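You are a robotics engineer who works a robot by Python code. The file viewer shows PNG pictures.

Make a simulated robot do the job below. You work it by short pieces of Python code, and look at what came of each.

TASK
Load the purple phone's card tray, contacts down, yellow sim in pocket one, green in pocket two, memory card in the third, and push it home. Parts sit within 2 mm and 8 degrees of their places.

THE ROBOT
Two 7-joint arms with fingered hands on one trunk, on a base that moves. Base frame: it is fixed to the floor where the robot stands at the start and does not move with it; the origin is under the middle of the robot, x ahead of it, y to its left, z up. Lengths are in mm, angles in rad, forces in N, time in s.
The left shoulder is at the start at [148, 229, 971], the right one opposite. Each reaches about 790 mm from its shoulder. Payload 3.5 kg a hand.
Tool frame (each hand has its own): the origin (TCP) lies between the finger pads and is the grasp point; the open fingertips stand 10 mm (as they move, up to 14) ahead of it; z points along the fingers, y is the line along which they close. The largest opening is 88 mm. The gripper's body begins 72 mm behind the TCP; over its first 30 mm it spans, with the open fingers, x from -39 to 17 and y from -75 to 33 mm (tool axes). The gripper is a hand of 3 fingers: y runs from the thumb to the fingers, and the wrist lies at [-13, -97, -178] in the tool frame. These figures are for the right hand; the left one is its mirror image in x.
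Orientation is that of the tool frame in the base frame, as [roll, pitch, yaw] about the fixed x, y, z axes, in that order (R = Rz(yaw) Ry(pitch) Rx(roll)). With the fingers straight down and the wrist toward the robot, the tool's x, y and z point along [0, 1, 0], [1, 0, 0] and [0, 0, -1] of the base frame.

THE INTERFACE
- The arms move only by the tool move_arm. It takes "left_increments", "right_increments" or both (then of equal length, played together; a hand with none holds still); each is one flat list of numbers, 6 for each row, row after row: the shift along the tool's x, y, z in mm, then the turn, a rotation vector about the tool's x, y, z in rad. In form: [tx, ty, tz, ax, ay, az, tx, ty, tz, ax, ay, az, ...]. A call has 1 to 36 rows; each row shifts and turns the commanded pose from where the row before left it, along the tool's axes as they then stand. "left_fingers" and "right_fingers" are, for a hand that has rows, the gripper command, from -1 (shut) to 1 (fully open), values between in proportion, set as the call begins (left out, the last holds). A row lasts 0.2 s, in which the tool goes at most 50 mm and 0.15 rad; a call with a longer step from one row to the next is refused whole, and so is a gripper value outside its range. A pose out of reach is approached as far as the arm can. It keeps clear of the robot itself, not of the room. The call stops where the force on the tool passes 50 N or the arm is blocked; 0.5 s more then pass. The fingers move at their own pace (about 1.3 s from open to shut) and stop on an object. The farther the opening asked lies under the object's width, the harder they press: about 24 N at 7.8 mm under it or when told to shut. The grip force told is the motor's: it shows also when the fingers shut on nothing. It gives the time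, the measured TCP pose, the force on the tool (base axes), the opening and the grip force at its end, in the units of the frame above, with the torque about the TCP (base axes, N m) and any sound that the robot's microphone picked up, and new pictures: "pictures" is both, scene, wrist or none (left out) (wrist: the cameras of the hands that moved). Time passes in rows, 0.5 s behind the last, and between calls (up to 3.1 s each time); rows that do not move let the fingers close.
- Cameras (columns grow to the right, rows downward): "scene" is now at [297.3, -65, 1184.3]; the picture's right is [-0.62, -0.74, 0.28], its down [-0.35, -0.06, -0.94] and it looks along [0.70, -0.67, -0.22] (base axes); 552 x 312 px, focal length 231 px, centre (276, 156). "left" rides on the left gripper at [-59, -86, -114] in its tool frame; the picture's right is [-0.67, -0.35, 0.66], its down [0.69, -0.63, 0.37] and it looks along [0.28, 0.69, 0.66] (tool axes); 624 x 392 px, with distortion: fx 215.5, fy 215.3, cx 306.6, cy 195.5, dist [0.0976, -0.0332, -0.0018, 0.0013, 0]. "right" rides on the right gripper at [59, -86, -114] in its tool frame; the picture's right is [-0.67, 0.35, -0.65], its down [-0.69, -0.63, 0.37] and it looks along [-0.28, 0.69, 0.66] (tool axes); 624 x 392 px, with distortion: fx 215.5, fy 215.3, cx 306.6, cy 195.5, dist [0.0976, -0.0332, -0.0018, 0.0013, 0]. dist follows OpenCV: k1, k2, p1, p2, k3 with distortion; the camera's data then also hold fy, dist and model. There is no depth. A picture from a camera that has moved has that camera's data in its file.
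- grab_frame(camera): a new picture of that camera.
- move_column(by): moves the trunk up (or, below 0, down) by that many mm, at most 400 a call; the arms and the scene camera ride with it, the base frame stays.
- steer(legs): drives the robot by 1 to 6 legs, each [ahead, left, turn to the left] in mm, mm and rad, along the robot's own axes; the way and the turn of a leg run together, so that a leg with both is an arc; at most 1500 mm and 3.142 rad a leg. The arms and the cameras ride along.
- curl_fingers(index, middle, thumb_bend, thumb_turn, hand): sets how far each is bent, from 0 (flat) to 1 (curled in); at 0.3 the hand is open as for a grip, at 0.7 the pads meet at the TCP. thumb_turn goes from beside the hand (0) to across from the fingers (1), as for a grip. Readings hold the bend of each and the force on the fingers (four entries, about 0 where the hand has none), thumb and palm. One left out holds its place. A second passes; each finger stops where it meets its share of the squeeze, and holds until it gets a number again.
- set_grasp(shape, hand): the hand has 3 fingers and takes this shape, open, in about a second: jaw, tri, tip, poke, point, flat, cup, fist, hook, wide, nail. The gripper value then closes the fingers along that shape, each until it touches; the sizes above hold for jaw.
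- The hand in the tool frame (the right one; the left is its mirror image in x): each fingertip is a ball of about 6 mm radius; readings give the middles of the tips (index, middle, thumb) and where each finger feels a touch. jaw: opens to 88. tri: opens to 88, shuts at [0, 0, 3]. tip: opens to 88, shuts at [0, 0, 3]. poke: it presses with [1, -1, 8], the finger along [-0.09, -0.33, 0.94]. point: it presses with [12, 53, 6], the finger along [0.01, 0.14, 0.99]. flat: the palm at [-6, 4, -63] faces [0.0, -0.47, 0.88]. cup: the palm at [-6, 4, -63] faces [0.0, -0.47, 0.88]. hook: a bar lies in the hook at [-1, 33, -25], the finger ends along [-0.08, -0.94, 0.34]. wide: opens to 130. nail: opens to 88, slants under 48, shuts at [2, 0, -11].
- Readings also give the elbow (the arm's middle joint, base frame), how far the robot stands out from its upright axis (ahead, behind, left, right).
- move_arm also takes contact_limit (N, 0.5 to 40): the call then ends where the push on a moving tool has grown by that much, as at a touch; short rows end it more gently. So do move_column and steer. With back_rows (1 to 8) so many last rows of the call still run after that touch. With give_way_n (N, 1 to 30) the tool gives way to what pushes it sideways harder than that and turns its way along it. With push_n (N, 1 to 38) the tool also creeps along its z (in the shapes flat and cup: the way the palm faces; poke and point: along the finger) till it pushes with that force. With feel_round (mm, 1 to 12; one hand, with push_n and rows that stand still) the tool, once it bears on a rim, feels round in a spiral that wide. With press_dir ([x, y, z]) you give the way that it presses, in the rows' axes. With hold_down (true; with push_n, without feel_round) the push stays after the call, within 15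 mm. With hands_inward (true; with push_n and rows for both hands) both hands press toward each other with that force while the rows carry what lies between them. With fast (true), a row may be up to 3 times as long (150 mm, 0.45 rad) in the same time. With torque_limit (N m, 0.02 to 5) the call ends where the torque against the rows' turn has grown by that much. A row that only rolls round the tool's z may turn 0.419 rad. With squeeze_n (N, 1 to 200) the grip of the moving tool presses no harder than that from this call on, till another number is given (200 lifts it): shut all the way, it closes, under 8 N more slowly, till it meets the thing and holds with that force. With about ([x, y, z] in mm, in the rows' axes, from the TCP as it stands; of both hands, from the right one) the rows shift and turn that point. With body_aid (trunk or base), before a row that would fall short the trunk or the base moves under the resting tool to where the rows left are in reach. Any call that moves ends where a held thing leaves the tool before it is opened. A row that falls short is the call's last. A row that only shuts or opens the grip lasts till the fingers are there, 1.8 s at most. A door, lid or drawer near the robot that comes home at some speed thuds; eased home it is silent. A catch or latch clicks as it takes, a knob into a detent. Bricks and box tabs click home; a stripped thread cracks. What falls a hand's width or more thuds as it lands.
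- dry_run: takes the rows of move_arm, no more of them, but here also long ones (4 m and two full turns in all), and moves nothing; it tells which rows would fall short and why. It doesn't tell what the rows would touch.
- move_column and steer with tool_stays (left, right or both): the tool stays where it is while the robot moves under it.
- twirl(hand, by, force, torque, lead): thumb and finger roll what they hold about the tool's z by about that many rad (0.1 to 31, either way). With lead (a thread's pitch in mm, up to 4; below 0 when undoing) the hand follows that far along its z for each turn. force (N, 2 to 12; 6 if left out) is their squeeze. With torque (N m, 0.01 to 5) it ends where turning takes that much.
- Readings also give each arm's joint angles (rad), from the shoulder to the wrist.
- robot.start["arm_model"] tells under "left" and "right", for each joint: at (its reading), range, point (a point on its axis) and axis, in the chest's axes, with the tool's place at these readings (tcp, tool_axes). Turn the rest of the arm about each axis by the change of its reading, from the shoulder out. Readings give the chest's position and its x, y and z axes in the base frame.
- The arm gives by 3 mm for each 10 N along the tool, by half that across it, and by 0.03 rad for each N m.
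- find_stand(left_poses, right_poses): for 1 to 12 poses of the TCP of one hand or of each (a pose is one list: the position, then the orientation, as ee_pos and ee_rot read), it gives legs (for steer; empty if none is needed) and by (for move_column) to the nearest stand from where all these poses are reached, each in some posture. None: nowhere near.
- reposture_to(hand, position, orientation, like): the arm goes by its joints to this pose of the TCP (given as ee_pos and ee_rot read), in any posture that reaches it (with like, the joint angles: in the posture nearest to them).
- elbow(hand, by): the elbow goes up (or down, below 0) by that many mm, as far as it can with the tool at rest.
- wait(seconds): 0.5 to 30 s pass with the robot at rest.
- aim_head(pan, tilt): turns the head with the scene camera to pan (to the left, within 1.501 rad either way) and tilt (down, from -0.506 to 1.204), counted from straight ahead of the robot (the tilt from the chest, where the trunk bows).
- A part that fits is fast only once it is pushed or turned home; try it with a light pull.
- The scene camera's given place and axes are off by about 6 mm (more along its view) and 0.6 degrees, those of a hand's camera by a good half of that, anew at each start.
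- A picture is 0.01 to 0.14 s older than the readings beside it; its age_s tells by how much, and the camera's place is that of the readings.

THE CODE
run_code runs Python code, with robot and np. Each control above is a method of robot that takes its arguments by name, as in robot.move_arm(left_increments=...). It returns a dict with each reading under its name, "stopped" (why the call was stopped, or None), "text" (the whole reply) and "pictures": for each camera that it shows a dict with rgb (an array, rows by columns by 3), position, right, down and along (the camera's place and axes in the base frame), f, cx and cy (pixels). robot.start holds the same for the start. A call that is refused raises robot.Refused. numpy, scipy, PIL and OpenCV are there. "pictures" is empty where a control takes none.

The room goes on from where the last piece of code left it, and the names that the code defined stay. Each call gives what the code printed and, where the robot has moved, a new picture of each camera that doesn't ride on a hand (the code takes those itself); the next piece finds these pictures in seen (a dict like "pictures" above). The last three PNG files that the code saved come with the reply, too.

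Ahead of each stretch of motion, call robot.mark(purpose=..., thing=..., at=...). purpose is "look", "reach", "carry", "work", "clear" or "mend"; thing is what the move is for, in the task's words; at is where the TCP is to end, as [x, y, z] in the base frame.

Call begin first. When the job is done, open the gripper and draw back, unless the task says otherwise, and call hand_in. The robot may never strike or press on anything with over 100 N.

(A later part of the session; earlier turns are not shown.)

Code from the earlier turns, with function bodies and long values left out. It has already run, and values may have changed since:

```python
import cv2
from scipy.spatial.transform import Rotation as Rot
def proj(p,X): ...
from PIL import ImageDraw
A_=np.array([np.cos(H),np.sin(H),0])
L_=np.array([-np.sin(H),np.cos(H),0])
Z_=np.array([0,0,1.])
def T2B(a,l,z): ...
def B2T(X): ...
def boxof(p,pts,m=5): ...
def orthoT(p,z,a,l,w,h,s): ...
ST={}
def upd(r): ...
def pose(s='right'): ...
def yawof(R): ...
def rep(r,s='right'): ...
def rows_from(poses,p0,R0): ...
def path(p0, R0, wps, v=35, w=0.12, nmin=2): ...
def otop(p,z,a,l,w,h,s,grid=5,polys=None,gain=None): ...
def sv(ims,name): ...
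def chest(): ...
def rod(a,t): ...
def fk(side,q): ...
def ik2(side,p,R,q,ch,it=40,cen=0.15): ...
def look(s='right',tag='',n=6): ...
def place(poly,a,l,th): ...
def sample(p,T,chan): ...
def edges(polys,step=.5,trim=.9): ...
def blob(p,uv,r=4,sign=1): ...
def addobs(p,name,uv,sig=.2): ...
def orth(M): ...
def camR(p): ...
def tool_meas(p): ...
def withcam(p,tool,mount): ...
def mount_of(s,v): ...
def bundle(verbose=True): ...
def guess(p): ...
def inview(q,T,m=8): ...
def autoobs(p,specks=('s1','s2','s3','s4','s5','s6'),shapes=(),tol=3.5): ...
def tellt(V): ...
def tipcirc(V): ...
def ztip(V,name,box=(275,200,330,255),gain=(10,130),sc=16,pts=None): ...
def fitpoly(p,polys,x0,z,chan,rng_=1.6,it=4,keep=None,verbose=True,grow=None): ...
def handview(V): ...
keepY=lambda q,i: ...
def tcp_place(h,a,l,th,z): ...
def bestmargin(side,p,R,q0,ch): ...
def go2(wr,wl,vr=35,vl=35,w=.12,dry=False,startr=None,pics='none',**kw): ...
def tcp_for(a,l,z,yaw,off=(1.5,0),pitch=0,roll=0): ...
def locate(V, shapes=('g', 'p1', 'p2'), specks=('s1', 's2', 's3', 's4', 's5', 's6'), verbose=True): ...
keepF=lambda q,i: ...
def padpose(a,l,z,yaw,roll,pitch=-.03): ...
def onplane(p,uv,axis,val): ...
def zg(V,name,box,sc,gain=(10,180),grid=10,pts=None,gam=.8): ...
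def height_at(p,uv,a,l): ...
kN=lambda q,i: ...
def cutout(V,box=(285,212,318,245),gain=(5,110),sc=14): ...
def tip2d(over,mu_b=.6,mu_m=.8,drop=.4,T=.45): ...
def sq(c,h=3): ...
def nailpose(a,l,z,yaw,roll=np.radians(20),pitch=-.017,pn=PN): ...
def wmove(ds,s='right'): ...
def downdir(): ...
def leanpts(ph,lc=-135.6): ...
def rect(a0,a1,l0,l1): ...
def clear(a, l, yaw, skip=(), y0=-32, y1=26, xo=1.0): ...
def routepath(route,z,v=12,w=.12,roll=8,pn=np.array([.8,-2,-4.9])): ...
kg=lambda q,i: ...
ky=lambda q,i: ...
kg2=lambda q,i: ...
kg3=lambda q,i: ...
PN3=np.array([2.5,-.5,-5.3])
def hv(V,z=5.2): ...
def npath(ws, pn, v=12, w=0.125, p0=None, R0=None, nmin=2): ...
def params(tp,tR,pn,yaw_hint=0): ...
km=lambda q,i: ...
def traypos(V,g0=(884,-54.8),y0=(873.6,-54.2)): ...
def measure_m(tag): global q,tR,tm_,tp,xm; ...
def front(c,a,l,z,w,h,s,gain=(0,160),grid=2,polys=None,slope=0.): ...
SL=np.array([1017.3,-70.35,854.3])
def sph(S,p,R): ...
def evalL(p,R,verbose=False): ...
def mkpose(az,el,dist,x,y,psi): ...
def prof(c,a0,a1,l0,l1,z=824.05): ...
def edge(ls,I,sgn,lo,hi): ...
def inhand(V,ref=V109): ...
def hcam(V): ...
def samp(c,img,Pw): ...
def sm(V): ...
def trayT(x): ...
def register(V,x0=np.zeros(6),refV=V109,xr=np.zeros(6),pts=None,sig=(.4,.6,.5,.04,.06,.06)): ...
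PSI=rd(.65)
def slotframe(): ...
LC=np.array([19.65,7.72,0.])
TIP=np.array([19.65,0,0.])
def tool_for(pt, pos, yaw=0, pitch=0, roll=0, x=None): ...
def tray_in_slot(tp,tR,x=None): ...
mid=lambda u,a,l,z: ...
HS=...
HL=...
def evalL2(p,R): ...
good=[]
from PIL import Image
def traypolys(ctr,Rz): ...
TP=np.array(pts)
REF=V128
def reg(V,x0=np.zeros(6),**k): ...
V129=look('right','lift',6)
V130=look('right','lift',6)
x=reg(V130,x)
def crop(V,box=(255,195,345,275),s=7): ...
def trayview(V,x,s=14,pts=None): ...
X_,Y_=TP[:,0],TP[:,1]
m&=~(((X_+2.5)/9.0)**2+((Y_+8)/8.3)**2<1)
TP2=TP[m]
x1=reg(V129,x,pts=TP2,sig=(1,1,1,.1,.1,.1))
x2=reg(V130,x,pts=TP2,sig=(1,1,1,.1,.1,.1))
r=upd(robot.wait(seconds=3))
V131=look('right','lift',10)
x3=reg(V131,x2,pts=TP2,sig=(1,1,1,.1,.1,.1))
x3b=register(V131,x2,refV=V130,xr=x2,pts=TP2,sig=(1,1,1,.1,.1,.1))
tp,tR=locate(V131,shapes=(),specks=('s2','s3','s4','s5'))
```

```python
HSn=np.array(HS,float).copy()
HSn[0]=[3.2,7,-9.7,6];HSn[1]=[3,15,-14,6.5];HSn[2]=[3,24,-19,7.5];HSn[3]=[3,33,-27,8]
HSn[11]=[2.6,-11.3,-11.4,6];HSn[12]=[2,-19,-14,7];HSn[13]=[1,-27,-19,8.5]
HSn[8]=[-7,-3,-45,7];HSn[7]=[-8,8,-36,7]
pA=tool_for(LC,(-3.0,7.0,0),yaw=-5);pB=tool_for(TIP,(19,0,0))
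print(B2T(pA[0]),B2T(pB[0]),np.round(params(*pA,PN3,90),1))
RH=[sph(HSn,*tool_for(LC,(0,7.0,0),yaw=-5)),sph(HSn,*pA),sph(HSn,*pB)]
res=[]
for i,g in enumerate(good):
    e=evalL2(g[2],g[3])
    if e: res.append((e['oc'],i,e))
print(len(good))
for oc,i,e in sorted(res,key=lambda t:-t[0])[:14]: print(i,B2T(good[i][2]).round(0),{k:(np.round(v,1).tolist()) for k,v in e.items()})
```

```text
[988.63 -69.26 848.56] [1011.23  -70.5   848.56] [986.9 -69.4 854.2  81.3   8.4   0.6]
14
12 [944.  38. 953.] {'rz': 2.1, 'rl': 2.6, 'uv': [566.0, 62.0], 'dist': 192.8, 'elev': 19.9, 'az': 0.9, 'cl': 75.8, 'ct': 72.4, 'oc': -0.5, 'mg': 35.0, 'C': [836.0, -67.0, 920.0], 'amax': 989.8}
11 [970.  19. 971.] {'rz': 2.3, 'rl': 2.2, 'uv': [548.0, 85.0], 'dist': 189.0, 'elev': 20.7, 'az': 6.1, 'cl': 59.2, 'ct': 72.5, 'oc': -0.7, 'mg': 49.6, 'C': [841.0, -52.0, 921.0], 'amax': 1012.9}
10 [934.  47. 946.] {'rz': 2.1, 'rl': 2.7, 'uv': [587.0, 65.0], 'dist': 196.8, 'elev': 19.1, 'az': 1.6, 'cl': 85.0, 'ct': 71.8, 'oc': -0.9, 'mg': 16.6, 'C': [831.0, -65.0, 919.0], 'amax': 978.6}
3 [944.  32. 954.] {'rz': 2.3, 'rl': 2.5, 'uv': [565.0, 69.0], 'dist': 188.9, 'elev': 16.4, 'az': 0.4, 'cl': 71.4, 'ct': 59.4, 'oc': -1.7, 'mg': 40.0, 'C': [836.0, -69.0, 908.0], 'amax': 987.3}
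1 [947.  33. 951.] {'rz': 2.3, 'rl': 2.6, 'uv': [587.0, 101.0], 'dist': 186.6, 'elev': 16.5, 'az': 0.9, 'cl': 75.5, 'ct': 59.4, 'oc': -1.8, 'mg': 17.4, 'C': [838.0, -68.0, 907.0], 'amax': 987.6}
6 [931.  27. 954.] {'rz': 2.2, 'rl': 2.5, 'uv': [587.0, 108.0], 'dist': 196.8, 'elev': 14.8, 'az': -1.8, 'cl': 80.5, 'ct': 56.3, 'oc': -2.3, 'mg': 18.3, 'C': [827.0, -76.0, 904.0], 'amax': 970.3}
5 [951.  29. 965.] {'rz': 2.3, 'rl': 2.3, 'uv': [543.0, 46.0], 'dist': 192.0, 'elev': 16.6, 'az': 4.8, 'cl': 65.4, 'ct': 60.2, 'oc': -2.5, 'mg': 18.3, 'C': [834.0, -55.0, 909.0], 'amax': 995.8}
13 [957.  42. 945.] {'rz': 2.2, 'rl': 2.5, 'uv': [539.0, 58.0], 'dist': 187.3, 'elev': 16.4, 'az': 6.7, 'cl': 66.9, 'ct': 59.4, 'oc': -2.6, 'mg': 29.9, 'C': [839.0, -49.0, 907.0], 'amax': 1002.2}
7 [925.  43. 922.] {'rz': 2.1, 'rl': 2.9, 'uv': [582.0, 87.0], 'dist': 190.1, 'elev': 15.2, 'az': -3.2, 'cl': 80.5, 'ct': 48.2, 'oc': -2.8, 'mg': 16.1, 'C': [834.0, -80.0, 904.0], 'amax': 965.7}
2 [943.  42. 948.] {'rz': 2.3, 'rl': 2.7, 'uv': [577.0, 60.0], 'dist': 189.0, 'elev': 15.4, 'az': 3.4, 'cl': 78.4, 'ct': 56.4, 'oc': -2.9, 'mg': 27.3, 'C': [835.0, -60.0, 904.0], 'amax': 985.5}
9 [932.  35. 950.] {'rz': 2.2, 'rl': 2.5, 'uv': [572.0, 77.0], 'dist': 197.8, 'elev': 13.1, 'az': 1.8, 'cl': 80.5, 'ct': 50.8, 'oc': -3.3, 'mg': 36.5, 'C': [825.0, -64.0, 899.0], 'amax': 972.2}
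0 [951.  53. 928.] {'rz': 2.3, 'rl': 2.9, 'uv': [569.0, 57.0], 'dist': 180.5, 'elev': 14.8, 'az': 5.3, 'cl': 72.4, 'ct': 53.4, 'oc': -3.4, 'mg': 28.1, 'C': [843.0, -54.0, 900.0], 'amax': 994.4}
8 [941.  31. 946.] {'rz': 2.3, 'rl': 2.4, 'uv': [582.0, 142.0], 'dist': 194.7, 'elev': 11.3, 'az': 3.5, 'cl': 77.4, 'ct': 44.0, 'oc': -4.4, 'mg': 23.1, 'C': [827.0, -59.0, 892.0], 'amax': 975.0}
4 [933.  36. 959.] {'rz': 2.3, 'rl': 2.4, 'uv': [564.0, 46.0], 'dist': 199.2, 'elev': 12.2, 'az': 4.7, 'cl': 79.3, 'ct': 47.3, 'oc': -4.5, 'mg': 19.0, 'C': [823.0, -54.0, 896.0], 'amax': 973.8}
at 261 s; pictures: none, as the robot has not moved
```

```python
import time
rng=np.random.default_rng(1);ch=chest();pl0,Rl0=pose('left');ql0=np.array(ST['left_joint angles'])
c1=[];t0=time.time()
while time.time()-t0<25:
    prm=(np.radians(rng.uniform(-5,75)),np.radians(rng.uniform(0,32)),rng.uniform(70,200),rng.uniform(-1.35,1.35),rng.uniform(-.85,.85),rng.uniform(-np.pi,np.pi))
    p,R=mkpose(*prm)
    ang=np.degrees(np.linalg.norm(Rot.from_matrix(R@Rl0.T).as_rotvec()))
    if ang>115: continue
    X,rr=sph(HL,p,R)
    if (X[:,2]-rr).min()<842: continue
    e=evalL2(p,R)
    if e is None or e['cl']<20 or e['ct']<18 or e['oc']<1.0 or e['mg']<15: continue
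    c1.append((e['rz'],prm,p,R,e,ang))
print(len(c1));c1.sort(key=lambda t:-t[0])
good2=[];t0=time.time()
for rz,prm,p,R,e,ang in c1:
    if time.time()-t0>25: break
    q,err,mg_,el=ik2('left',p,R,ql0,ch)
    if err<1.5 and mg_>.08: good2.append((rz,q,p,R,e,ang,mg_,el,prm))
print(len(good2))
for i,g in enumerate(good2[:14]): print(i,np.round(g[1],2).tolist(),B2T(g[2]).round(0),'ang %.0f mg %.2f'%(g[5],g[6]),g[7].round(0),{k:(np.round(v,1).tolist()) for k,v in g[4].items()})
```

```text
32
18
0 [2.77, 0.05, -2.22, 1.46, -2.65, 1.71, -1.49] [1027.   15.  936.] ang 55 mg 0.19 [ 742.  210. 1140.] {'rz': 2.8, 'rl': 2.9, 'uv': [564.0, 217.0], 'dist': 142.7, 'elev': 27.7, 'az': 5.5, 'cl': 20.6, 'ct': 62.8, 'oc': 2.7, 'mg': 18.0, 'C': [892.0, -58.0, 921.0], 'amax': 1067.2}
1 [2.87, 0.04, -2.22, 1.51, -2.74, 1.58, -1.72] [1007.  -21.  972.] ang 66 mg 0.10 [ 721.  207. 1159.] {'rz': 2.7, 'rl': 2.0, 'uv': [558.0, 224.0], 'dist': 170.4, 'elev': 24.9, 'az': 5.4, 'cl': 20.5, 'ct': 78.0, 'oc': 1.3, 'mg': 31.0, 'C': [863.0, -56.0, 926.0], 'amax': 1043.0}
2 [2.82, 0.05, -2.16, 1.45, -2.67, 1.68, -1.99] [1010.   -0.  965.] ang 64 mg 0.15 [ 731.  210. 1151.] {'rz': 2.7, 'rl': 2.2, 'uv': [550.0, 145.0], 'dist': 163.9, 'elev': 24.5, 'az': 7.8, 'cl': 36.8, 'ct': 74.1, 'oc': 1.1, 'mg': 37.6, 'C': [870.0, -50.0, 922.0], 'amax': 1050.0}
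3 [2.84, -0.02, -2.1, 1.38, -2.62, 2.01, -2.14] [974.  18. 969.] ang 62 mg 0.13 [ 717.  192. 1145.] {'rz': 2.4, 'rl': 2.4, 'uv': [575.0, 114.0], 'dist': 182.1, 'elev': 24.5, 'az': 0.9, 'cl': 62.3, 'ct': 81.9, 'oc': 1.5, 'mg': 18.7, 'C': [852.0, -68.0, 930.0], 'amax': 1018.7}
4 [2.76, -0.01, -2.14, 1.35, -2.59, 1.92, -1.81] [999.  16. 935.] ang 54 mg 0.21 [ 735.  195. 1129.] {'rz': 2.3, 'rl': 2.6, 'uv': [534.0, 172.0], 'dist': 155.4, 'elev': 24.5, 'az': -2.4, 'cl': 35.1, 'ct': 64.1, 'oc': 1.2, 'mg': 64.2, 'C': [876.0, -76.0, 919.0], 'amax': 1043.4}
5 [2.82, 0.05, -2.08, 1.42, -2.65, 1.75, -1.9] [990. -17. 972.] ang 57 mg 0.14 [ 728.  208. 1153.] {'rz': 2.1, 'rl': 1.8, 'uv': [537.0, 222.0], 'dist': 189.9, 'elev': 28.5, 'az': -2.4, 'cl': 33.3, 'ct': 97.8, 'oc': 2.9, 'mg': 58.8, 'C': [851.0, -77.0, 945.0], 'amax': 1032.3}
6 [2.76, 0.03, -2.15, 1.47, -2.59, 1.96, -1.28] [997.  29. 922.] ang 57 mg 0.21 [ 741.  205. 1135.] {'rz': 2.1, 'rl': 2.9, 'uv': [556.0, 250.0], 'dist': 161.7, 'elev': 30.4, 'az': 0.5, 'cl': 31.9, 'ct': 50.6, 'oc': 4.0, 'mg': 32.6, 'C': [878.0, -69.0, 936.0], 'amax': 1036.6}
7 [2.75, 0.0, -2.06, 1.3, -2.53, 2.11, -1.88] [977.  34. 934.] ang 51 mg 0.21 [ 737.  198. 1131.] {'rz': 2.1, 'rl': 3.0, 'uv': [573.0, 149.0], 'dist': 167.1, 'elev': 30.4, 'az': -4.0, 'cl': 46.2, 'ct': 66.2, 'oc': 3.6, 'mg': 20.6, 'C': [874.0, -80.0, 939.0], 'amax': 1024.2}
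8 [2.78, 0.05, -2.09, 1.45, -2.59, 1.93, -1.56] [989.  18. 936.] ang 52 mg 0.19 [ 738.  208. 1142.] {'rz': 1.9, 'rl': 2.4, 'uv': [535.0, 217.0], 'dist': 174.5, 'elev': 29.2, 'az': -1.9, 'cl': 36.5, 'ct': 64.7, 'oc': 3.2, 'mg': 63.3, 'C': [865.0, -75.0, 939.0], 'amax': 1031.9}
9 [2.79, 0.16, -2.01, 1.55, -2.58, 1.95, -1.93] [972.  41. 942.] ang 47 mg 0.18 [ 746.  234. 1160.] {'rz': 1.7, 'rl': 2.2, 'uv': [526.0, 107.0], 'dist': 195.3, 'elev': 26.3, 'az': 7.9, 'cl': 64.7, 'ct': 77.0, 'oc': 1.6, 'mg': 70.6, 'C': [844.0, -46.0, 941.0], 'amax': 1020.2}
10 [2.67, 0.0, -2.07, 1.41, -2.5, 2.08, -0.99] [976.  32. 879.] ang 65 mg 0.30 [ 754.  200. 1112.] {'rz': 1.7, 'rl': 2.9, 'uv': [526.0, 241.0], 'dist': 160.6, 'elev': 30.6, 'az': -1.5, 'cl': 42.8, 'ct': 18.4, 'oc': 3.9, 'mg': 60.1, 'C': [879.0, -74.0, 936.0], 'amax': 1013.5}
11 [2.69, -0.01, -2.12, 1.49, -2.54, 2.04, -0.68] [978.  30. 879.] ang 73 mg 0.28 [ 749.  197. 1113.] {'rz': 1.6, 'rl': 2.7, 'uv': [507.0, 279.0], 'dist': 170.4, 'elev': 29.2, 'az': 2.8, 'cl': 35.7, 'ct': 20.5, 'oc': 3.3, 'mg': 84.0, 'C': [869.0, -63.0, 937.0], 'amax': 1011.6}
12 [2.77, -0.03, -2.0, 1.4, -2.47, 2.31, -1.43] [926.  39. 905.] ang 59 mg 0.20 [ 729.  190. 1130.] {'rz': 1.6, 'rl': 2.7, 'uv': [571.0, 171.0], 'dist': 196.6, 'elev': 27.4, 'az': -4.8, 'cl': 64.8, 'ct': 39.4, 'oc': 2.0, 'mg': 20.0, 'C': [843.0, -85.0, 945.0], 'amax': 966.1}
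13 [2.69, 0.16, -2.03, 1.53, -2.55, 1.78, -1.34] [994.  20. 896.] ang 42 mg 0.28 [ 768.  236. 1136.] {'rz': 1.5, 'rl': 2.1, 'uv': [473.0, 191.0], 'dist': 169.2, 'elev': 29.4, 'az': 2.9, 'cl': 35.5, 'ct': 31.6, 'oc': 3.4, 'mg': 128.1, 'C': [870.0, -63.0, 937.0], 'amax': 1042.2}
at 261 s; pictures: none, as the robot has not moved
```

```python
def score(prm,q0):
    p,R=mkpose(*prm);e=evalL2(p,R)
    if e is None: return -9,None
    s=e['rz']+.3*e['rl']-.1*max(0,30-e['cl'])-.1*max(0,30-e['ct'])-.5*max(0,1.5-e['oc'])-.05*max(0,25-e['mg'])-.04*max(0,e['elev']-20)
    return s,(p,R,e)
best=[];t0=time.time()
for g in [good2[0],good2[2],good2[4],good2[7]]:
    prm=np.array(g[8]);q=g[1];s,o=score(prm,q);mgq=g[6];s-=4*max(0,.16-mgq)
    t1=time.time()
    while time.time()-t1<10:
        pr=prm+rng.normal(size=6)*[.03,.025,5,.05,.06,.06]*rng.choice([.4,1]);s2,o2=score(pr,q)
        if s2>s:
            q2,err,m2,el=ik2('left',o2[0],o2[1],q,ch,it=14)
            s2-=4*max(0,.16-m2)+err*.2
            if s2>s: prm,s,o,q,mgq=pr,s2,o2,q2,m2
    best.append((s,q,o[0],o[1],o[2],mgq));print(round(s,2),np.round(q,2).tolist(),B2T(o[0]).round(0),B2T(o[1][:,2]).round(2),'mg %.2f'%mgq,{k:(np.round(v,1).tolist()) for k,v in o[2].items()})
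```

```text
4.38 [2.64, -0.04, -2.15, 1.17, -2.5, 2.05, -1.97] [1012.   48.  900.] [ 0.52  0.52 -0.68] mg 0.32 {'rz': 3.2, 'rl': 4.7, 'uv': [559.0, 70.0], 'dist': 113.6, 'elev': 23.5, 'az': -0.1, 'cl': 29.4, 'ct': 33.4, 'oc': 1.5, 'mg': 25.8, 'C': [913.0, -71.0, 900.0], 'amax': 1060.3}
4.25 [2.68, -0.06, -2.18, 1.15, -2.53, 2.0, -2.15] [1016.   38.  924.] [ 0.57  0.59 -0.58] mg 0.29 {'rz': 3.2, 'rl': 4.1, 'uv': [556.0, 68.0], 'dist': 120.9, 'elev': 23.6, 'az': 0.2, 'cl': 30.4, 'ct': 55.8, 'oc': 1.5, 'mg': 25.2, 'C': [907.0, -70.0, 903.0], 'amax': 1064.0}
4.36 [2.66, -0.05, -2.16, 1.17, -2.51, 2.05, -2.0] [1011.   47.  906.] [ 0.53  0.53 -0.66] mg 0.31 {'rz': 3.1, 'rl': 4.5, 'uv': [560.0, 70.0], 'dist': 116.4, 'elev': 23.5, 'az': -0.1, 'cl': 30.7, 'ct': 38.6, 'oc': 1.5, 'mg': 25.2, 'C': [911.0, -71.0, 901.0], 'amax': 1059.5}
4.32 [2.66, -0.05, -2.16, 1.16, -2.52, 2.05, -2.02] [1012.   45.  909.] [ 0.54  0.54 -0.65] mg 0.31 {'rz': 3.2, 'rl': 4.5, 'uv': [560.0, 73.0], 'dist': 116.7, 'elev': 23.5, 'az': -0.5, 'cl': 30.1, 'ct': 41.3, 'oc': 1.4, 'mg': 25.2, 'C': [910.0, -71.0, 901.0], 'amax': 1060.1}
at 261 s; pictures: none, as the robot has not moved
```

```python
s_,qL,pL,RL,eL,_=best[1]
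xT=x3b*.5+x3*.5
pA=tool_for(LC,(-3.5,7.0,0),yaw=-5)
mid=tool_for(LC,(-30,8.0,0),yaw=-1)
wr=[mid,pA];wl=[(pL+T2B(-25,25,45),Rot.from_rotvec(.8*Rot.from_matrix(RL@Rl0.T).as_rotvec()).as_matrix()@Rl0),(pL,RL)]
n=max(len(path(tp,tR,wr,8,.1)),len(path(pl0,Rl0,wl,28,.1)))
PR=path(tp,tR,wr,8,.1,n);PL=path(pl0,Rl0,wl,28,.1,n)
for (a,b),(c,d) in zip(PR,PL):
    X,r1=sph(HSn,a,b);Y,r2=sph(HL,c,d);D=np.linalg.norm(X[:,None]-Y[None],axis=2)-r1[:,None]-r2[None];i,j=np.unravel_index(D.argmin(),D.shape)
    print(B2T(a).round(0),B2T(c).round(0),'cl %.0f'%D.min(),i,j,'low %.0f'%(Y[:,2]-r2).min())
print(np.round(sph(HL,pL,RL)[0],0).tolist())
go2(wr,wl,vr=8,vl=28,w=.1,dry=True,startr=(tp,tR))
```

```text
[931. -72. 841.] [ 887.  139. 1088.] cl 223 17 0 low 1077
[935. -72. 842.] [ 899.  132. 1079.] cl 212 17 0 low 1065
[942. -71. 845.] [ 915.  122. 1064.] cl 197 17 0 low 1046
[948. -71. 847.] [ 930.  111. 1048.] cl 180 17 0 low 1026
[955. -71. 848.] [ 946.  100. 1030.] cl 157 5 5 low 1004
[962. -70. 848.] [ 961.   88. 1011.] cl 128 22 14 low 981
[968. -70. 848.] [975.  76. 991.] cl 94 22 14 low 958
[975. -70. 848.] [990.  63. 971.] cl 67 22 14 low 934
[982. -69. 848.] [1003.   50.  948.] cl 52 22 14 low 907
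[987. -69. 848.] [1013.   41.  930.] cl 37 5 8 low 888
[988. -69. 848.] [1016.   38.  924.] cl 30 5 8 low 880
[[1055.0, 31.0, 953.0], [1051.0, 43.0, 960.0], [1040.0, 24.0, 965.0], [1027.0, 12.0, 975.0], [1013.0, 1.0, 984.0], [979.0, 41.0, 890.0], [970.0, 30.0, 903.0], [963.0, 18.0, 918.0], [953.0, 6.0, 938.0], [978.0, -1.0, 978.0], [946.0, -6.0, 968.0], [907.0, -21.0, 966.0], [864.0, -38.0, 967.0], [838.0, -50.0, 969.0], [902.0, -76.0, 905.0]]
11 left hand would fall short: row 9, 10, 11 (row 9: the arm would meet the robot's body; short by 13.0 mm and 0.052 rad; another posture of the arm reaches the last pose; with body_aid the robot looks for a place from which the rows are in reach)
left fingertips at the last pose, as now bent (base frame): [[991.0, -363.0, 955.0], [992.0, -351.0, 961.0], [924.0, -325.0, 892.0]]
right fingertips at the last pose, as now bent (base frame): [[894.0, -425.0, 858.0], [902.0, -441.0, 891.0], [885.0, -442.0, 860.0]]
at 261 s; pictures: scene
```

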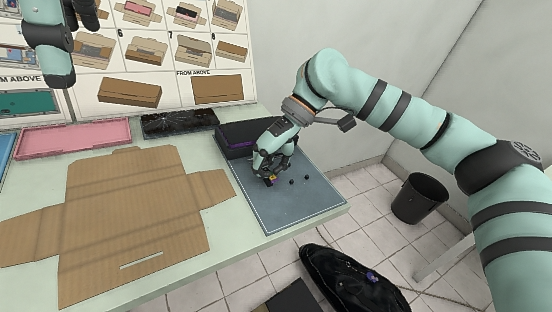

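```python
def dryL(pL,RL,via=(-25,25,45),fr=.8,n_=None):
    wl=[(pL+T2B(*via),Rot.from_rotvec(fr*Rot.from_matrix(RL@Rl0.T).as_rotvec()).as_matrix()@Rl0),(pL,RL)]
    n=max(len(path(tp,tR,wr,8,.1)),len(path(pl0,Rl0,wl,28,.1)))
    a=dict(right_increments=rows_from(path(tp,tR,wr,8,.1,n),tp,tR),left_increments=rows_from(path(pl0,Rl0,wl,28,.1,n),pl0,Rl0))
    return robot.dry_run(**a)['text'].split('\n')[0][:170]
for i,b in enumerate(best): print('best',i,dryL(b[2],b[3]))
for i,g in enumerate(good2[:14]): print('g2',i,dryL(g[2],g[3]))
for i in (0,10,11,12): print('g',i,dryL(good[i][2],good[i][3]))
```

```text
best 0 left hand would fall short: row 9, 10, 11 (row 9: the arm would meet the robot's body; short by 12.0 mm and 0.035 rad; another posture of the arm reaches the last pose; w
best 1 left hand would fall short: row 9, 10, 11 (row 9: the arm would meet the robot's body; short by 13.0 mm and 0.052 rad; another posture of the arm reaches the last pose; w
best 2 left hand would fall short: row 9, 10, 11 (row 9: the arm would meet the robot's body; short by 11.0 mm and 0.035 rad; another posture of the arm reaches the last pose; w
best 3 left hand would fall short: row 9, 10, 11 (row 9: the arm would meet the robot's body; short by 12.0 mm and 0.035 rad; another posture of the arm reaches the last pose; w
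g2 0 left hand would fall short: row 10, 11 (row 10: the arm would meet the robot's body; short by 4.0 mm and 0.017 rad; another posture of the arm reaches the last pose; with
g2 1 left hand would fall short: row 12, 13 (row 12: the arm would meet the robot's body; short by 13.0 mm and 0.052 rad; another posture of the arm reaches the last pose; wit
g2 2 left hand would fall short: row 13 (row 13: the arm would meet the robot's body; short by 6.0 mm and 0.017 rad; another posture of the arm reaches the last pose; with bod
g2 3 left hand would fall short: row 10, 11, 12 (row 10: the arm would meet the robot's body; short by 15.0 mm and 0.052 rad; another posture of the arm reaches the last pose;
g2 4 left hand would fall short: row 10, 11 (row 10: the arm would meet the robot's body; short by 22.0 mm and 0.07 rad; another posture of the arm reaches the last pose; with
g2 5 left hand would fall short: row 11, 12 (row 11: the arm would meet the robot's body; short by 4.0 mm and 0.017 rad; another posture of the arm reaches the last pose; with
g2 6 left hand would fall short: row 10, 11 (row 10: the arm would meet the robot's body; short by 10.0 mm and 0.035 rad; another posture of the arm reaches the last pose; wit
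g2 7 left hand would fall short: row 10, 11 (row 10: the arm would meet the robot's body; short by 19.0 mm and 0.052 rad; the last pose is in reach with the trunk moved by 50.
g2 8 left hand would fall short: row 10, 11 (row 10: the arm would meet the robot's body; short by 8.0 mm and 0.017 rad; another posture of the arm reaches the last pose; with
g2 9 every row is in reach
g2 10 left hand would fall short: row 11, 12, 13 (row 11: the arm would meet the robot's body; short by 6.0 mm and 0.017 rad; another posture of the arm reaches the last pose; 
g2 11 left hand would fall short: row 12, 13, 14 (row 12: the arm would meet the robot's body; short by 7.0 mm and 0.035 rad; another posture of the arm reaches the last pose; 
g2 12 left hand would fall short: row 10, 11, 12 (row 10: the arm would meet the robot's body; short by 5.0 mm and 0.017 rad; no clear posture reaches the last pose from here; 
g2 13 every row is in reach
g 0 left hand would fall short: row 10, 11, 12 (row 10: the arm would meet the robot's body; short by 16.0 mm and 0.07 rad; another posture of the arm reaches the last pose; 
g 10 left hand would fall short: row 8, 9, 10, 11, 12 (row 8: the arm would meet the robot's body; short by 16.0 mm and 0.087 rad; the last pose is in reach with the trunk mov
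g 11 left hand would fall short: row 10, 11, 12, 13 (row 10: the arm would meet the robot's body; short by 4.0 mm and 0.017 rad; another posture of the arm reaches the last po
g 12 left hand would fall short: row 8, 9, 10, 11, 12 (row 8: the arm would meet the robot's body; short by 6.0 mm and 0.035 rad; the last pose is in reach with the trunk move
at 261 s; pictures: scene
```

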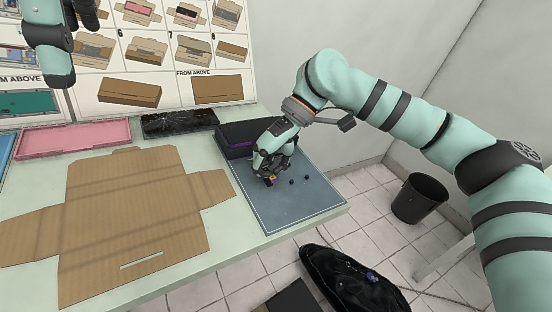

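```python
def opt(prm,q,T=8,q2min=.17):
    def full(pr,q,thr=-99,it=14):
        s,o=score(pr,q)
        if o is None or s<thr: return -99,None,None,None
        q2,err,m2,el=ik2('left',o[0],o[1],q,ch,it=it)
        return s-4*max(0,.16-m2)-err*.2-12*max(0,q2min-q2[1]),o,q2,m2
    prm=np.array(prm);s,o,q,m=full(prm,q,it=40);t1=time.time()
    if o is None: return None
    while time.time()-t1<T:
        pr=prm+rng.normal(size=6)*[.03,.025,5,.05,.06,.08]*rng.choice([.4,1,2]);s2,o2,q2,m2=full(pr,q,s)
        if s2>s: prm,s,o,q,m=pr,s2,o2,q2,m2
    print(round(s,2),np.round(q,2).tolist(),B2T(o[0]).round(0),B2T(o[1][:,2]).round(2),'mg %.2f'%m,{k:(np.round(v,1).tolist()) for k,v in o[2].items()});print('    ',dryL(o[0],o[1]))
    return (s,q,o[0],o[1],o[2],prm)
b2=[]
for g in (good2[0],good2[13]): b2.append(opt(g[8],g[1]))
for az,el,d in ((35,8,130),(50,12,130),(65,15,140)):
    pr=np.array(good2[0][8]);pr[:3]=np.radians(az),np.radians(el),d;b2.append(opt(pr,ql0))
```

```text
3.34 [2.61, 0.17, -2.05, 1.34, -2.47, 1.74, -1.88] [1034.   50.  890.] [ 0.48  0.35 -0.8 ] mg 0.36 {'rz': 2.6, 'rl': 4.0, 'uv': [539.0, 68.0], 'dist': 123.8, 'elev': 30.7, 'az': 14.3, 'cl': 30.2, 'ct': 30.4, 'oc': 1.4, 'mg': 26.3, 'C': [914.0, -44.0, 918.0], 'amax': 1086.4}
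     every row is in reach
3.36 [2.61, 0.17, -2.05, 1.34, -2.47, 1.76, -1.88] [1032.   51.  891.] [ 0.48  0.35 -0.8 ] mg 0.36 {'rz': 2.6, 'rl': 4.0, 'uv': [540.0, 68.0], 'dist': 124.8, 'elev': 30.7, 'az': 13.8, 'cl': 31.1, 'ct': 31.0, 'oc': 1.5, 'mg': 26.8, 'C': [913.0, -45.0, 918.0], 'amax': 1084.5}
     every row is in reach
3.1 [2.65, 0.2, -2.08, 1.33, -2.54, 1.42, -2.19] [1064.   20.  935.] [ 0.67  0.39 -0.63] mg 0.32 {'rz': 2.8, 'rl': 2.9, 'uv': [534.0, 63.0], 'dist': 133.9, 'elev': 33.9, 'az': 24.0, 'cl': 30.5, 'ct': 78.6, 'oc': 1.4, 'mg': 25.4, 'C': [916.0, -25.0, 929.0], 'amax': 1112.4}
     every row is in reach
0.63 [2.69, 0.14, -2.45, 1.48, -2.86, 1.21, -1.14] [1099.   27.  900.] [ 0.8  -0.01 -0.6 ] mg 0.00 {'rz': 4.1, 'rl': 3.6, 'uv': [597.0, 42.0], 'dist': 105.8, 'elev': 17.0, 'az': 45.7, 'cl': 29.4, 'ct': 28.3, 'oc': -3.3, 'mg': 7.5, 'C': [947.0, 2.0, 885.0], 'amax': 1140.0}
     left hand would fall short: row 13 (row 13: the arm would meet the robot's body; short by 3.0 mm and 0.017 rad; another posture of the arm reaches the last pose; with bod
3.35 [1.48, 0.4, -0.75, 1.35, -2.69, -0.06, -2.85] [1076.  -26.  946.] [ 0.57 -0.77 -0.28] mg 0.15 {'rz': 3.1, 'rl': 0.8, 'uv': [553.0, 213.0], 'dist': 145.7, 'elev': 9.8, 'az': 71.0, 'cl': 29.9, 'ct': 30.1, 'oc': 4.1, 'mg': 26.8, 'C': [971.0, 65.0, 879.0], 'amax': 1089.8}
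     left hand would fall short: row 11, 12, 13, 14, 15, 16, 17, 18 (row 11: joint 5 at its end (1 is at the shoulder); short by 15.0 mm and 0.087 rad; another posture of the
at 261 s; pictures: scene
```

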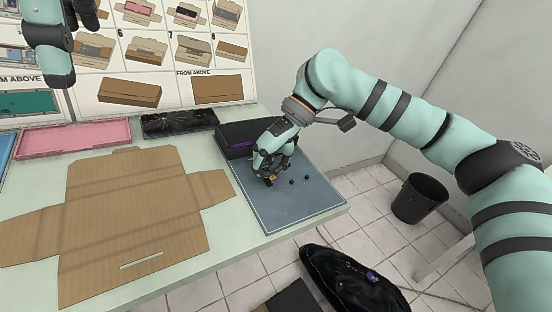

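```python
s_,qL,pL,RL,eL,_=b2[1]
wl=[(pL+T2B(-25,25,45),Rot.from_rotvec(.8*Rot.from_matrix(RL@Rl0.T).as_rotvec()).as_matrix()@Rl0),(pL,RL)]
n=max(len(path(tp,tR,wr,7,.1)),len(path(pl0,Rl0,wl,24,.1)))
PR=path(tp,tR,wr,7,.1,n);PL=path(pl0,Rl0,wl,24,.1,n);mn=1e9
for (a,b),(c,d) in zip(PR,PL):
    X,r1=sph(HSn,a,b);Y,r2=sph(HL,c,d);D=np.linalg.norm(X[:,None]-Y[None],axis=2)-r1[:,None]-r2[None];mn=min(mn,D.min())
print('min clearance',mn,np.round(sph(HL,pL,RL)[0],0).tolist())
assert mn>25
a=dict(right_increments=rows_from(PR,tp,tR)+[0.]*6,left_increments=rows_from(PL,pl0,Rl0)+[0.]*6)
t=robot.dry_run(**a)['text'];print(t.split('\n')[0]);assert t.startswith('every row')
robot.mark(purpose='carry',thing='card tray',at=[float(v) for v in pA[0]])
r=upd(robot.move_arm(pictures='none',**a));rep(r);rep(r,'left')
V132=look('right','hover',10);L1=look('left','hover',12)
x4=register(V132,xT,refV=V131,xr=xT,pts=TP2,sig=(1,1,1,.1,.1,.1))
Image.fromarray(V132['rgb']).resize((1248,784),Image.LANCZOS).save('a.png');Image.fromarray(L1['rgb']).resize((1248,784),Image.LANCZOS).save('b.png')
```

```text
min clearance 30.963945912110006 [[1075.0, 47.0, 913.0], [1074.0, 61.0, 917.0], [1062.0, 45.0, 929.0], [1051.0, 38.0, 944.0], [1038.0, 31.0, 958.0], [989.0, 50.0, 864.0], [982.0, 44.0, 880.0], [977.0, 37.0, 899.0], [971.0, 31.0, 923.0], [1003.0, 32.0, 958.0], [969.0, 28.0, 956.0], [929.0, 18.0, 964.0], [886.0, 7.0, 978.0], [861.0, -1.0, 987.0], [909.0, -50.0, 923.0]]
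every row is in reach
t 264.5 stop None | T [987.26 -69.48 848.6 ] yaw 1.415 ztool [-0.146, 0.019, -0.989] | F [0.57 0.45 1.1 ] w 4.6 g 3.2
   tips [[3.2, 7.0, -9.7], [-7.0, -3.3, -44.9], [2.6, -11.3, -11.4]] ff [7.9, 0.1, 0.0, 0.0, 2.8, 0.0] q [1.733, 1.204, -1.023, 1.393, 2.698, -1.721, -0.311]
   >> right_touch: [[3.4, 5.4, -5.2], -, [0.7, -7.7, -6.3]]
   >> left joints allow a turn about the tool's z of: [1.222, 0.0]
   >> right joints allow a turn about the tool's z of: [1.047, -0.349]
t 264.5 stop None | T [1032.5    49.67  893.5 ] yaw 0.013 ztool [0.48, 0.35, -0.804] | F [-0.15  0.37  0.6 ] w 87.3 g 0.0
   tips [[-4.9, 48.5, 2.0], [8.7, 50.3, 3.4], [0.0, -49.6, 1.5]] ff [0.0, 0.0, 0.0, 0.0, 0.1, 0.1] q [2.615, 0.22, -1.97, 1.377, -2.559, 1.845, -1.951]
   >> right_touch: [[3.4, 5.4, -5.2], -, [0.7, -7.7, -6.3]]
   >> left joints allow a turn about the tool's z of: [1.222, 0.0]
   >> right joints allow a turn about the tool's z of: [1.047, -0.349]
shift [-0.18  2.68 -1.68] roll,pitch(+nose down),yaw [ 0.1  -1.03  3.1 ] +- [0.16 0.32 0.42] [0.5 0.5 0.3] rms 2.9
at 265 s; pictures: scene, a.png, b.png
```

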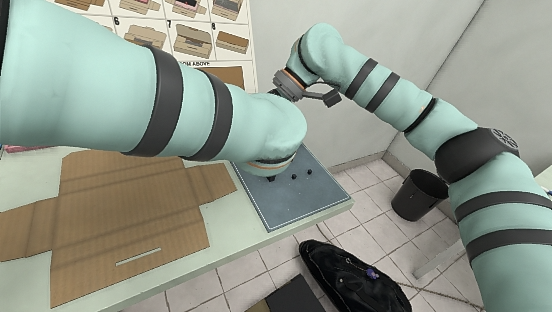

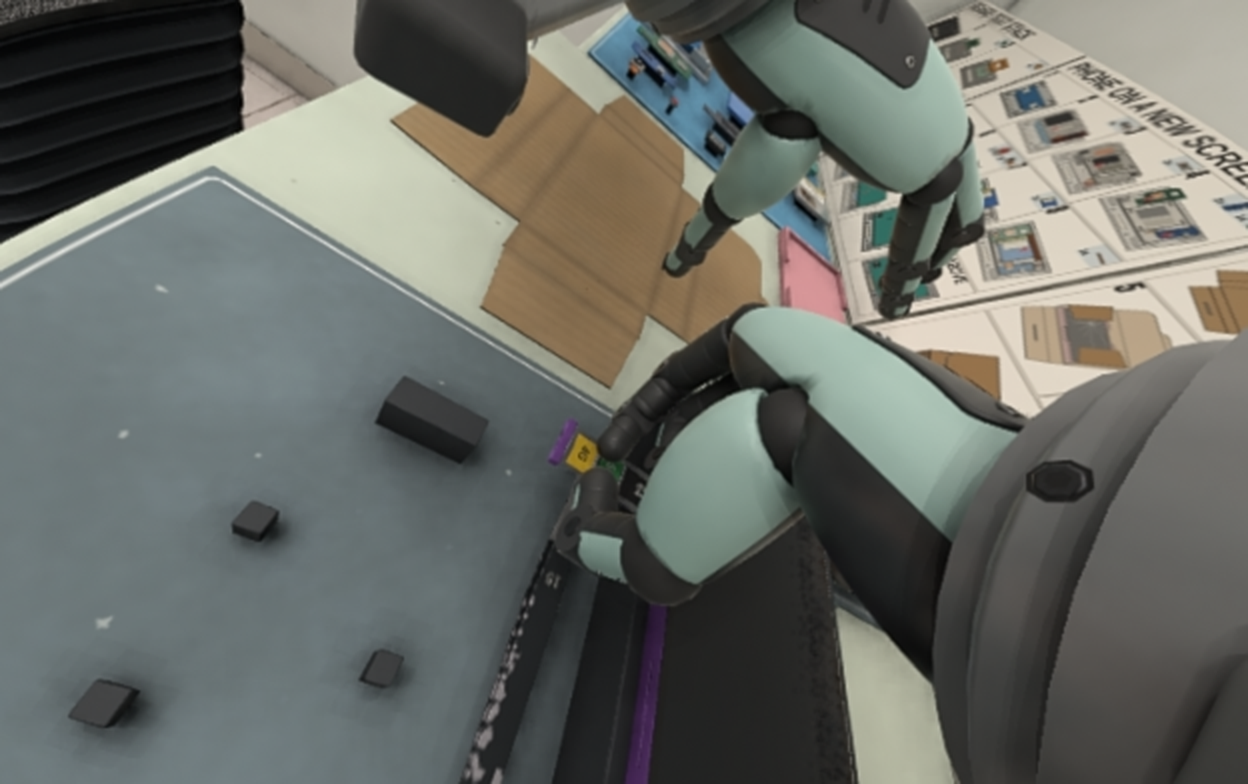

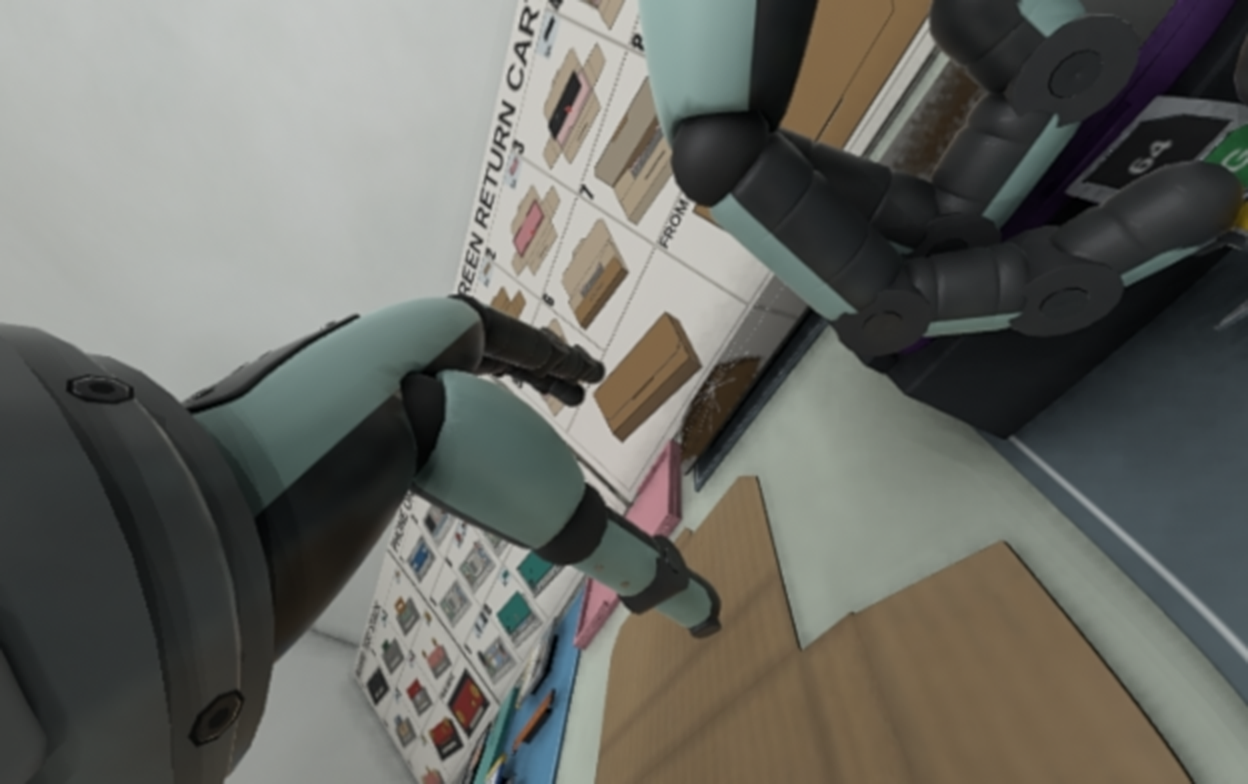

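```python
tp,tR=locate(V132,shapes=(),specks=('s1','s2','s3','s4','s5','s6'));xT4=x4
tray_in_slot(tp,tR,xT);tray_in_slot(tp,tR,x4)
cL=guess(L1);print(B2T(cL['position']))
slotpoly=[(SL[1]+8.05,SL[2]+.9),(SL[1]-8.05,SL[2]+.9),(SL[1]-8.05,SL[2]-.9),(SL[1]+8.05,SL[2]-.9)]
A=front(cL,SL[0],SL[1],SL[2]-1,36,20,30,gain=(0,110),polys=None,slope=-np.tan(PSI))
B=front(cL,SL[0],SL[1],SL[2]-1,36,20,30,gain=(0,110),polys=[slotpoly],slope=-np.tan(PSI))
Image.fromarray(np.vstack([A,B])).save('a.png')
Image.fromarray(np.clip(L1['fl'][10:140,500:624]*2.2,0,255).astype(np.uint8)).resize((124*8,130*8),Image.BICUBIC).save('b.png')
```

```text
[('s1', [0.5, 0.7]), ('s2', [-0.0, 0.9]), ('s3', [-0.7, 1.8]), ('s4', [-0.4, 0.9]), ('s5', [0.2, 0.4])]
tool [987.33 -69.07 848.25] yaw 81.2 ztool [-0.145, 0.019, -0.989] corr [-0.45  0.65 -0.51] rms 0.56
left corner [-4.35  7.07 -0.21] right corner [-5.7  -8.31 -0.28] yaw,pitch,roll [-5.   0.2  0.3]
left corner [-3.99  7.44 -0.8 ] right corner [-5.41 -7.93 -0.75] yaw,pitch,roll [-5.3 -0.5 -0.2]
[913.8  -45.29 920.67]
at 265 s; pictures: a.png, b.png
```

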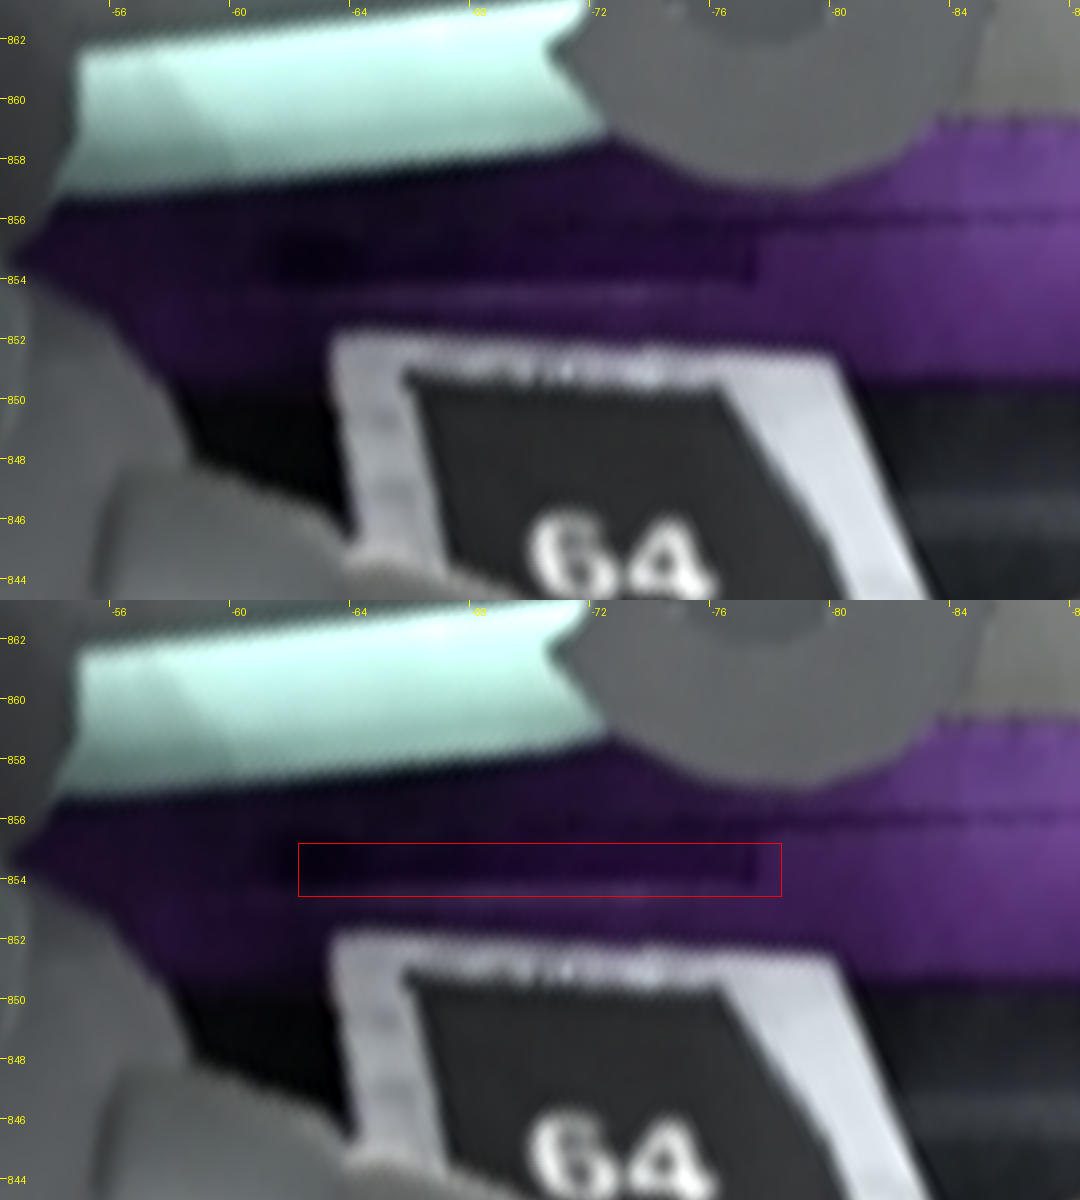

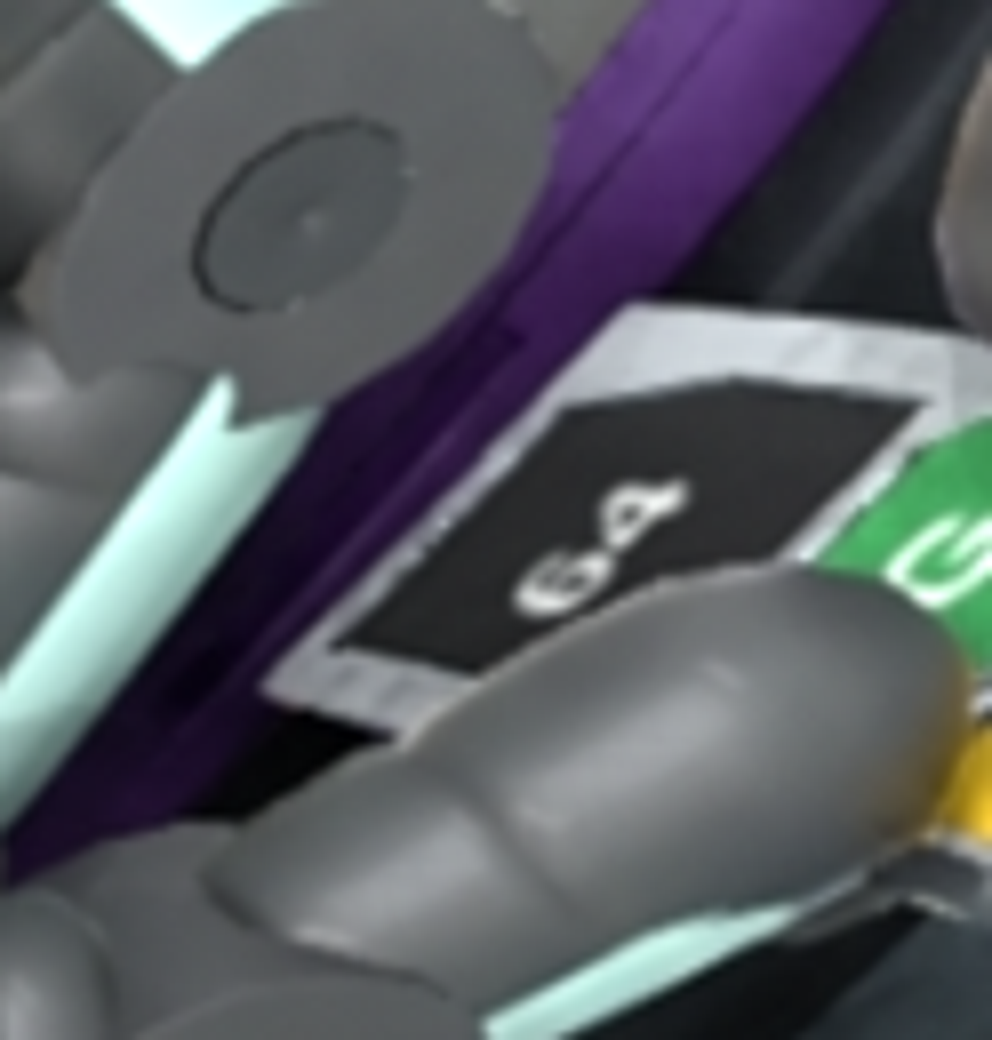

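```python
def faceimg(c,ls,zs):
    LL,ZZ=np.meshgrid(ls,zs);AA=SL[0]-np.tan(PSI)*(LL-SL[1]);P=AA.reshape(-1,1)*A_+LL.reshape(-1,1)*L_+ZZ.reshape(-1,1)*Z_
    uv=proj(c,P).reshape(*LL.shape,2).astype(np.float32);return cv2.remap(c['fl'].astype(np.float32),uv[...,0],uv[...,1],cv2.INTER_CUBIC)
zs=np.arange(849,860,.15);im=faceimg(cL,np.arange(-76.5,-73,.1),zs).mean(1);im2=faceimg(cL,np.arange(-64,-62,.1),zs).mean(1);im3=faceimg(cL,np.arange(-87,-84,.1),zs).mean(1)
for z,a_,b_,c_ in zip(zs,im,im2,im3): print('%.2f'%z,'%5.1f'%(a_[0]+a_[2]),'%5.1f'%(b_[0]+b_[2]),'%5.1f'%(c_[0]+c_[2]))
ls=np.arange(-79.5,-59,.2);im=faceimg(cL,ls,np.arange(854.3,855.2,.1)).mean(0)
print([(round(l,1),round(v[0]+v[2],1)) for l,v in zip(ls,im) if l<-76 or l>-64])
```

```text
849.00  39.9  24.1  30.9
849.15  39.2  23.5  30.5
849.30  38.4  23.5  30.2
849.45  37.6  24.8  30.2
849.60  37.3  28.0  30.6
849.75  38.6  32.6  31.0
849.90  43.1  37.6  31.5
850.05  53.2  42.1  32.1
850.20  70.7  45.2  32.9
850.35  94.1  46.9  34.9
850.50 119.0  47.9  39.1
850.65 139.5  49.0  46.1
850.80 151.1  50.2  54.3
850.95 154.4  51.8  62.2
851.10 151.5  53.3  68.3
851.25 143.1  54.5  72.2
851.40 128.6  54.8  74.6
851.55 108.6  54.1  76.3
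851.70  86.1  52.1  77.8
851.85  66.0  48.8  79.2
852.00  52.7  44.2  80.5
852.15  47.1  38.3  81.5
852.30  47.2  32.7  82.4
852.45  49.2  28.7  83.3
852.60  51.1  26.8  84.1
852.75  52.2  26.9  84.9
852.90  53.2  28.1  85.5
853.05  54.9  29.5  86.2
853.20  57.4  30.5  87.1
853.35  60.1  30.2  87.9
853.50  61.3  27.8  88.7
853.65  59.5  23.8  89.3
853.80  54.5  19.2  90.1
853.95  47.9  15.4  90.9
854.10  42.0  13.1  91.7
854.25  38.4  12.0  92.4
854.40  37.1  11.6  93.1
854.55  37.1  11.5  93.8
854.70  37.3  11.5  94.6
854.85  37.1  11.6  95.5
855.00  36.5  11.8  96.5
855.15  35.6  12.6  97.6
855.30  34.5  14.0  98.4
855.45  33.2  16.0  98.1
855.60  32.2  18.2  96.1
855.75  32.1  20.0  92.1
855.90  33.5  21.2  87.9
856.05  36.3  21.6  86.4
856.20  39.3  21.6  88.8
856.35  41.3  21.2  93.8
856.50  42.0  20.2  98.4
856.65  42.1  18.2 101.1
856.80  42.1  16.0 101.8
856.95  43.0  15.7 101.6
857.10  45.2  20.7 100.9
857.25  48.6  32.8 100.3
857.40  52.6  51.3  99.5
857.55  56.4  73.2  98.8
857.70  60.0  94.6  98.1
857.85  63.7 111.7  97.6
858.00  67.2 123.4  97.4
858.15  71.1 130.0  97.3
858.30  75.4 133.6  97.8
858.45  79.4 135.8  98.6
858.60  83.0 138.3  98.8
858.75  85.5 141.9  97.4
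858.90  86.9 146.7  94.0
859.05  87.2 152.0  89.9
859.20  87.0 157.6  87.4
859.35  86.8 162.6  88.0
859.50  86.7 166.7  90.6
859.65  86.5 170.4  92.9
859.80  86.4 173.6  93.8
859.95  86.5 176.6  93.6
[(np.float64(-79.5), np.float32(62.6)), (np.float64(-79.3), np.float32(62.5)), (np.float64(-79.1), np.float32(62.8)), (np.float64(-78.9), np.float32(62.1)), (np.float64(-78.7), np.float32(61.6)), (np.float64(-78.5), np.float32(62.0)), (np.float64(-78.3), np.float32(61.7)), (np.float64(-78.1), np.float32(59.8)), (np.float64(-77.9), np.float32(57.1)), (np.float64(-77.7), np.float32(51.5)), (np.float64(-77.5), np.float32(42.6)), (np.float64(-77.3), np.float32(38.5)), (np.float64(-77.1), np.float32(40.6)), (np.float64(-76.9), np.float32(41.2)), (np.float64(-76.7), np.float32(39.0)), (np.float64(-76.5), np.float32(38.3)), (np.float64(-76.3), np.float32(37.9)), (np.float64(-76.1), np.float32(37.7)), (np.float64(-63.9), np.float32(13.5)), (np.float64(-63.7), np.float32(12.1)), (np.float64(-63.5), np.float32(12.1)), (np.float64(-63.3), np.float32(11.5)), (np.float64(-63.1), np.float32(11.3)), (np.float64(-62.9), np.float32(11.3)), (np.float64(-62.7), np.float32(11.0)), (np.float64(-62.5), np.float32(11.5)), (np.float64(-62.3), np.float32(11.5)), (np.float64(-62.1), np.float32(11.7)), (np.float64(-61.9), np.float32(12.4)), (np.float64(-61.7), np.float32(13.8)), (np.float64(-61.5), np.float32(16.0)), (np.float64(-61.3), np.float32(17.9)), (np.float64(-61.1), np.float32(19.2)), (np.float64(-60.9), np.float32(20.5)), (np.float64(-60.7), np.float32(22.5)), (np.float64(-60.5), np.float32(24.3)), (np.float64(-60.3), np.float32(24.8)), (np.float64(-60.1), np.float32(24.5)), (np.float64(-59.9), np.float32(24.7)), (np.float64(-59.7), np.float32(24.7)), (np.float64(-59.5), np.float32(24.5)), (np.float64(-59.3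), np.float32(24.8)), (np.float64(-59.1), np.float32(25.5))]
at 265 s; pictures: none, as the robot has not moved
```

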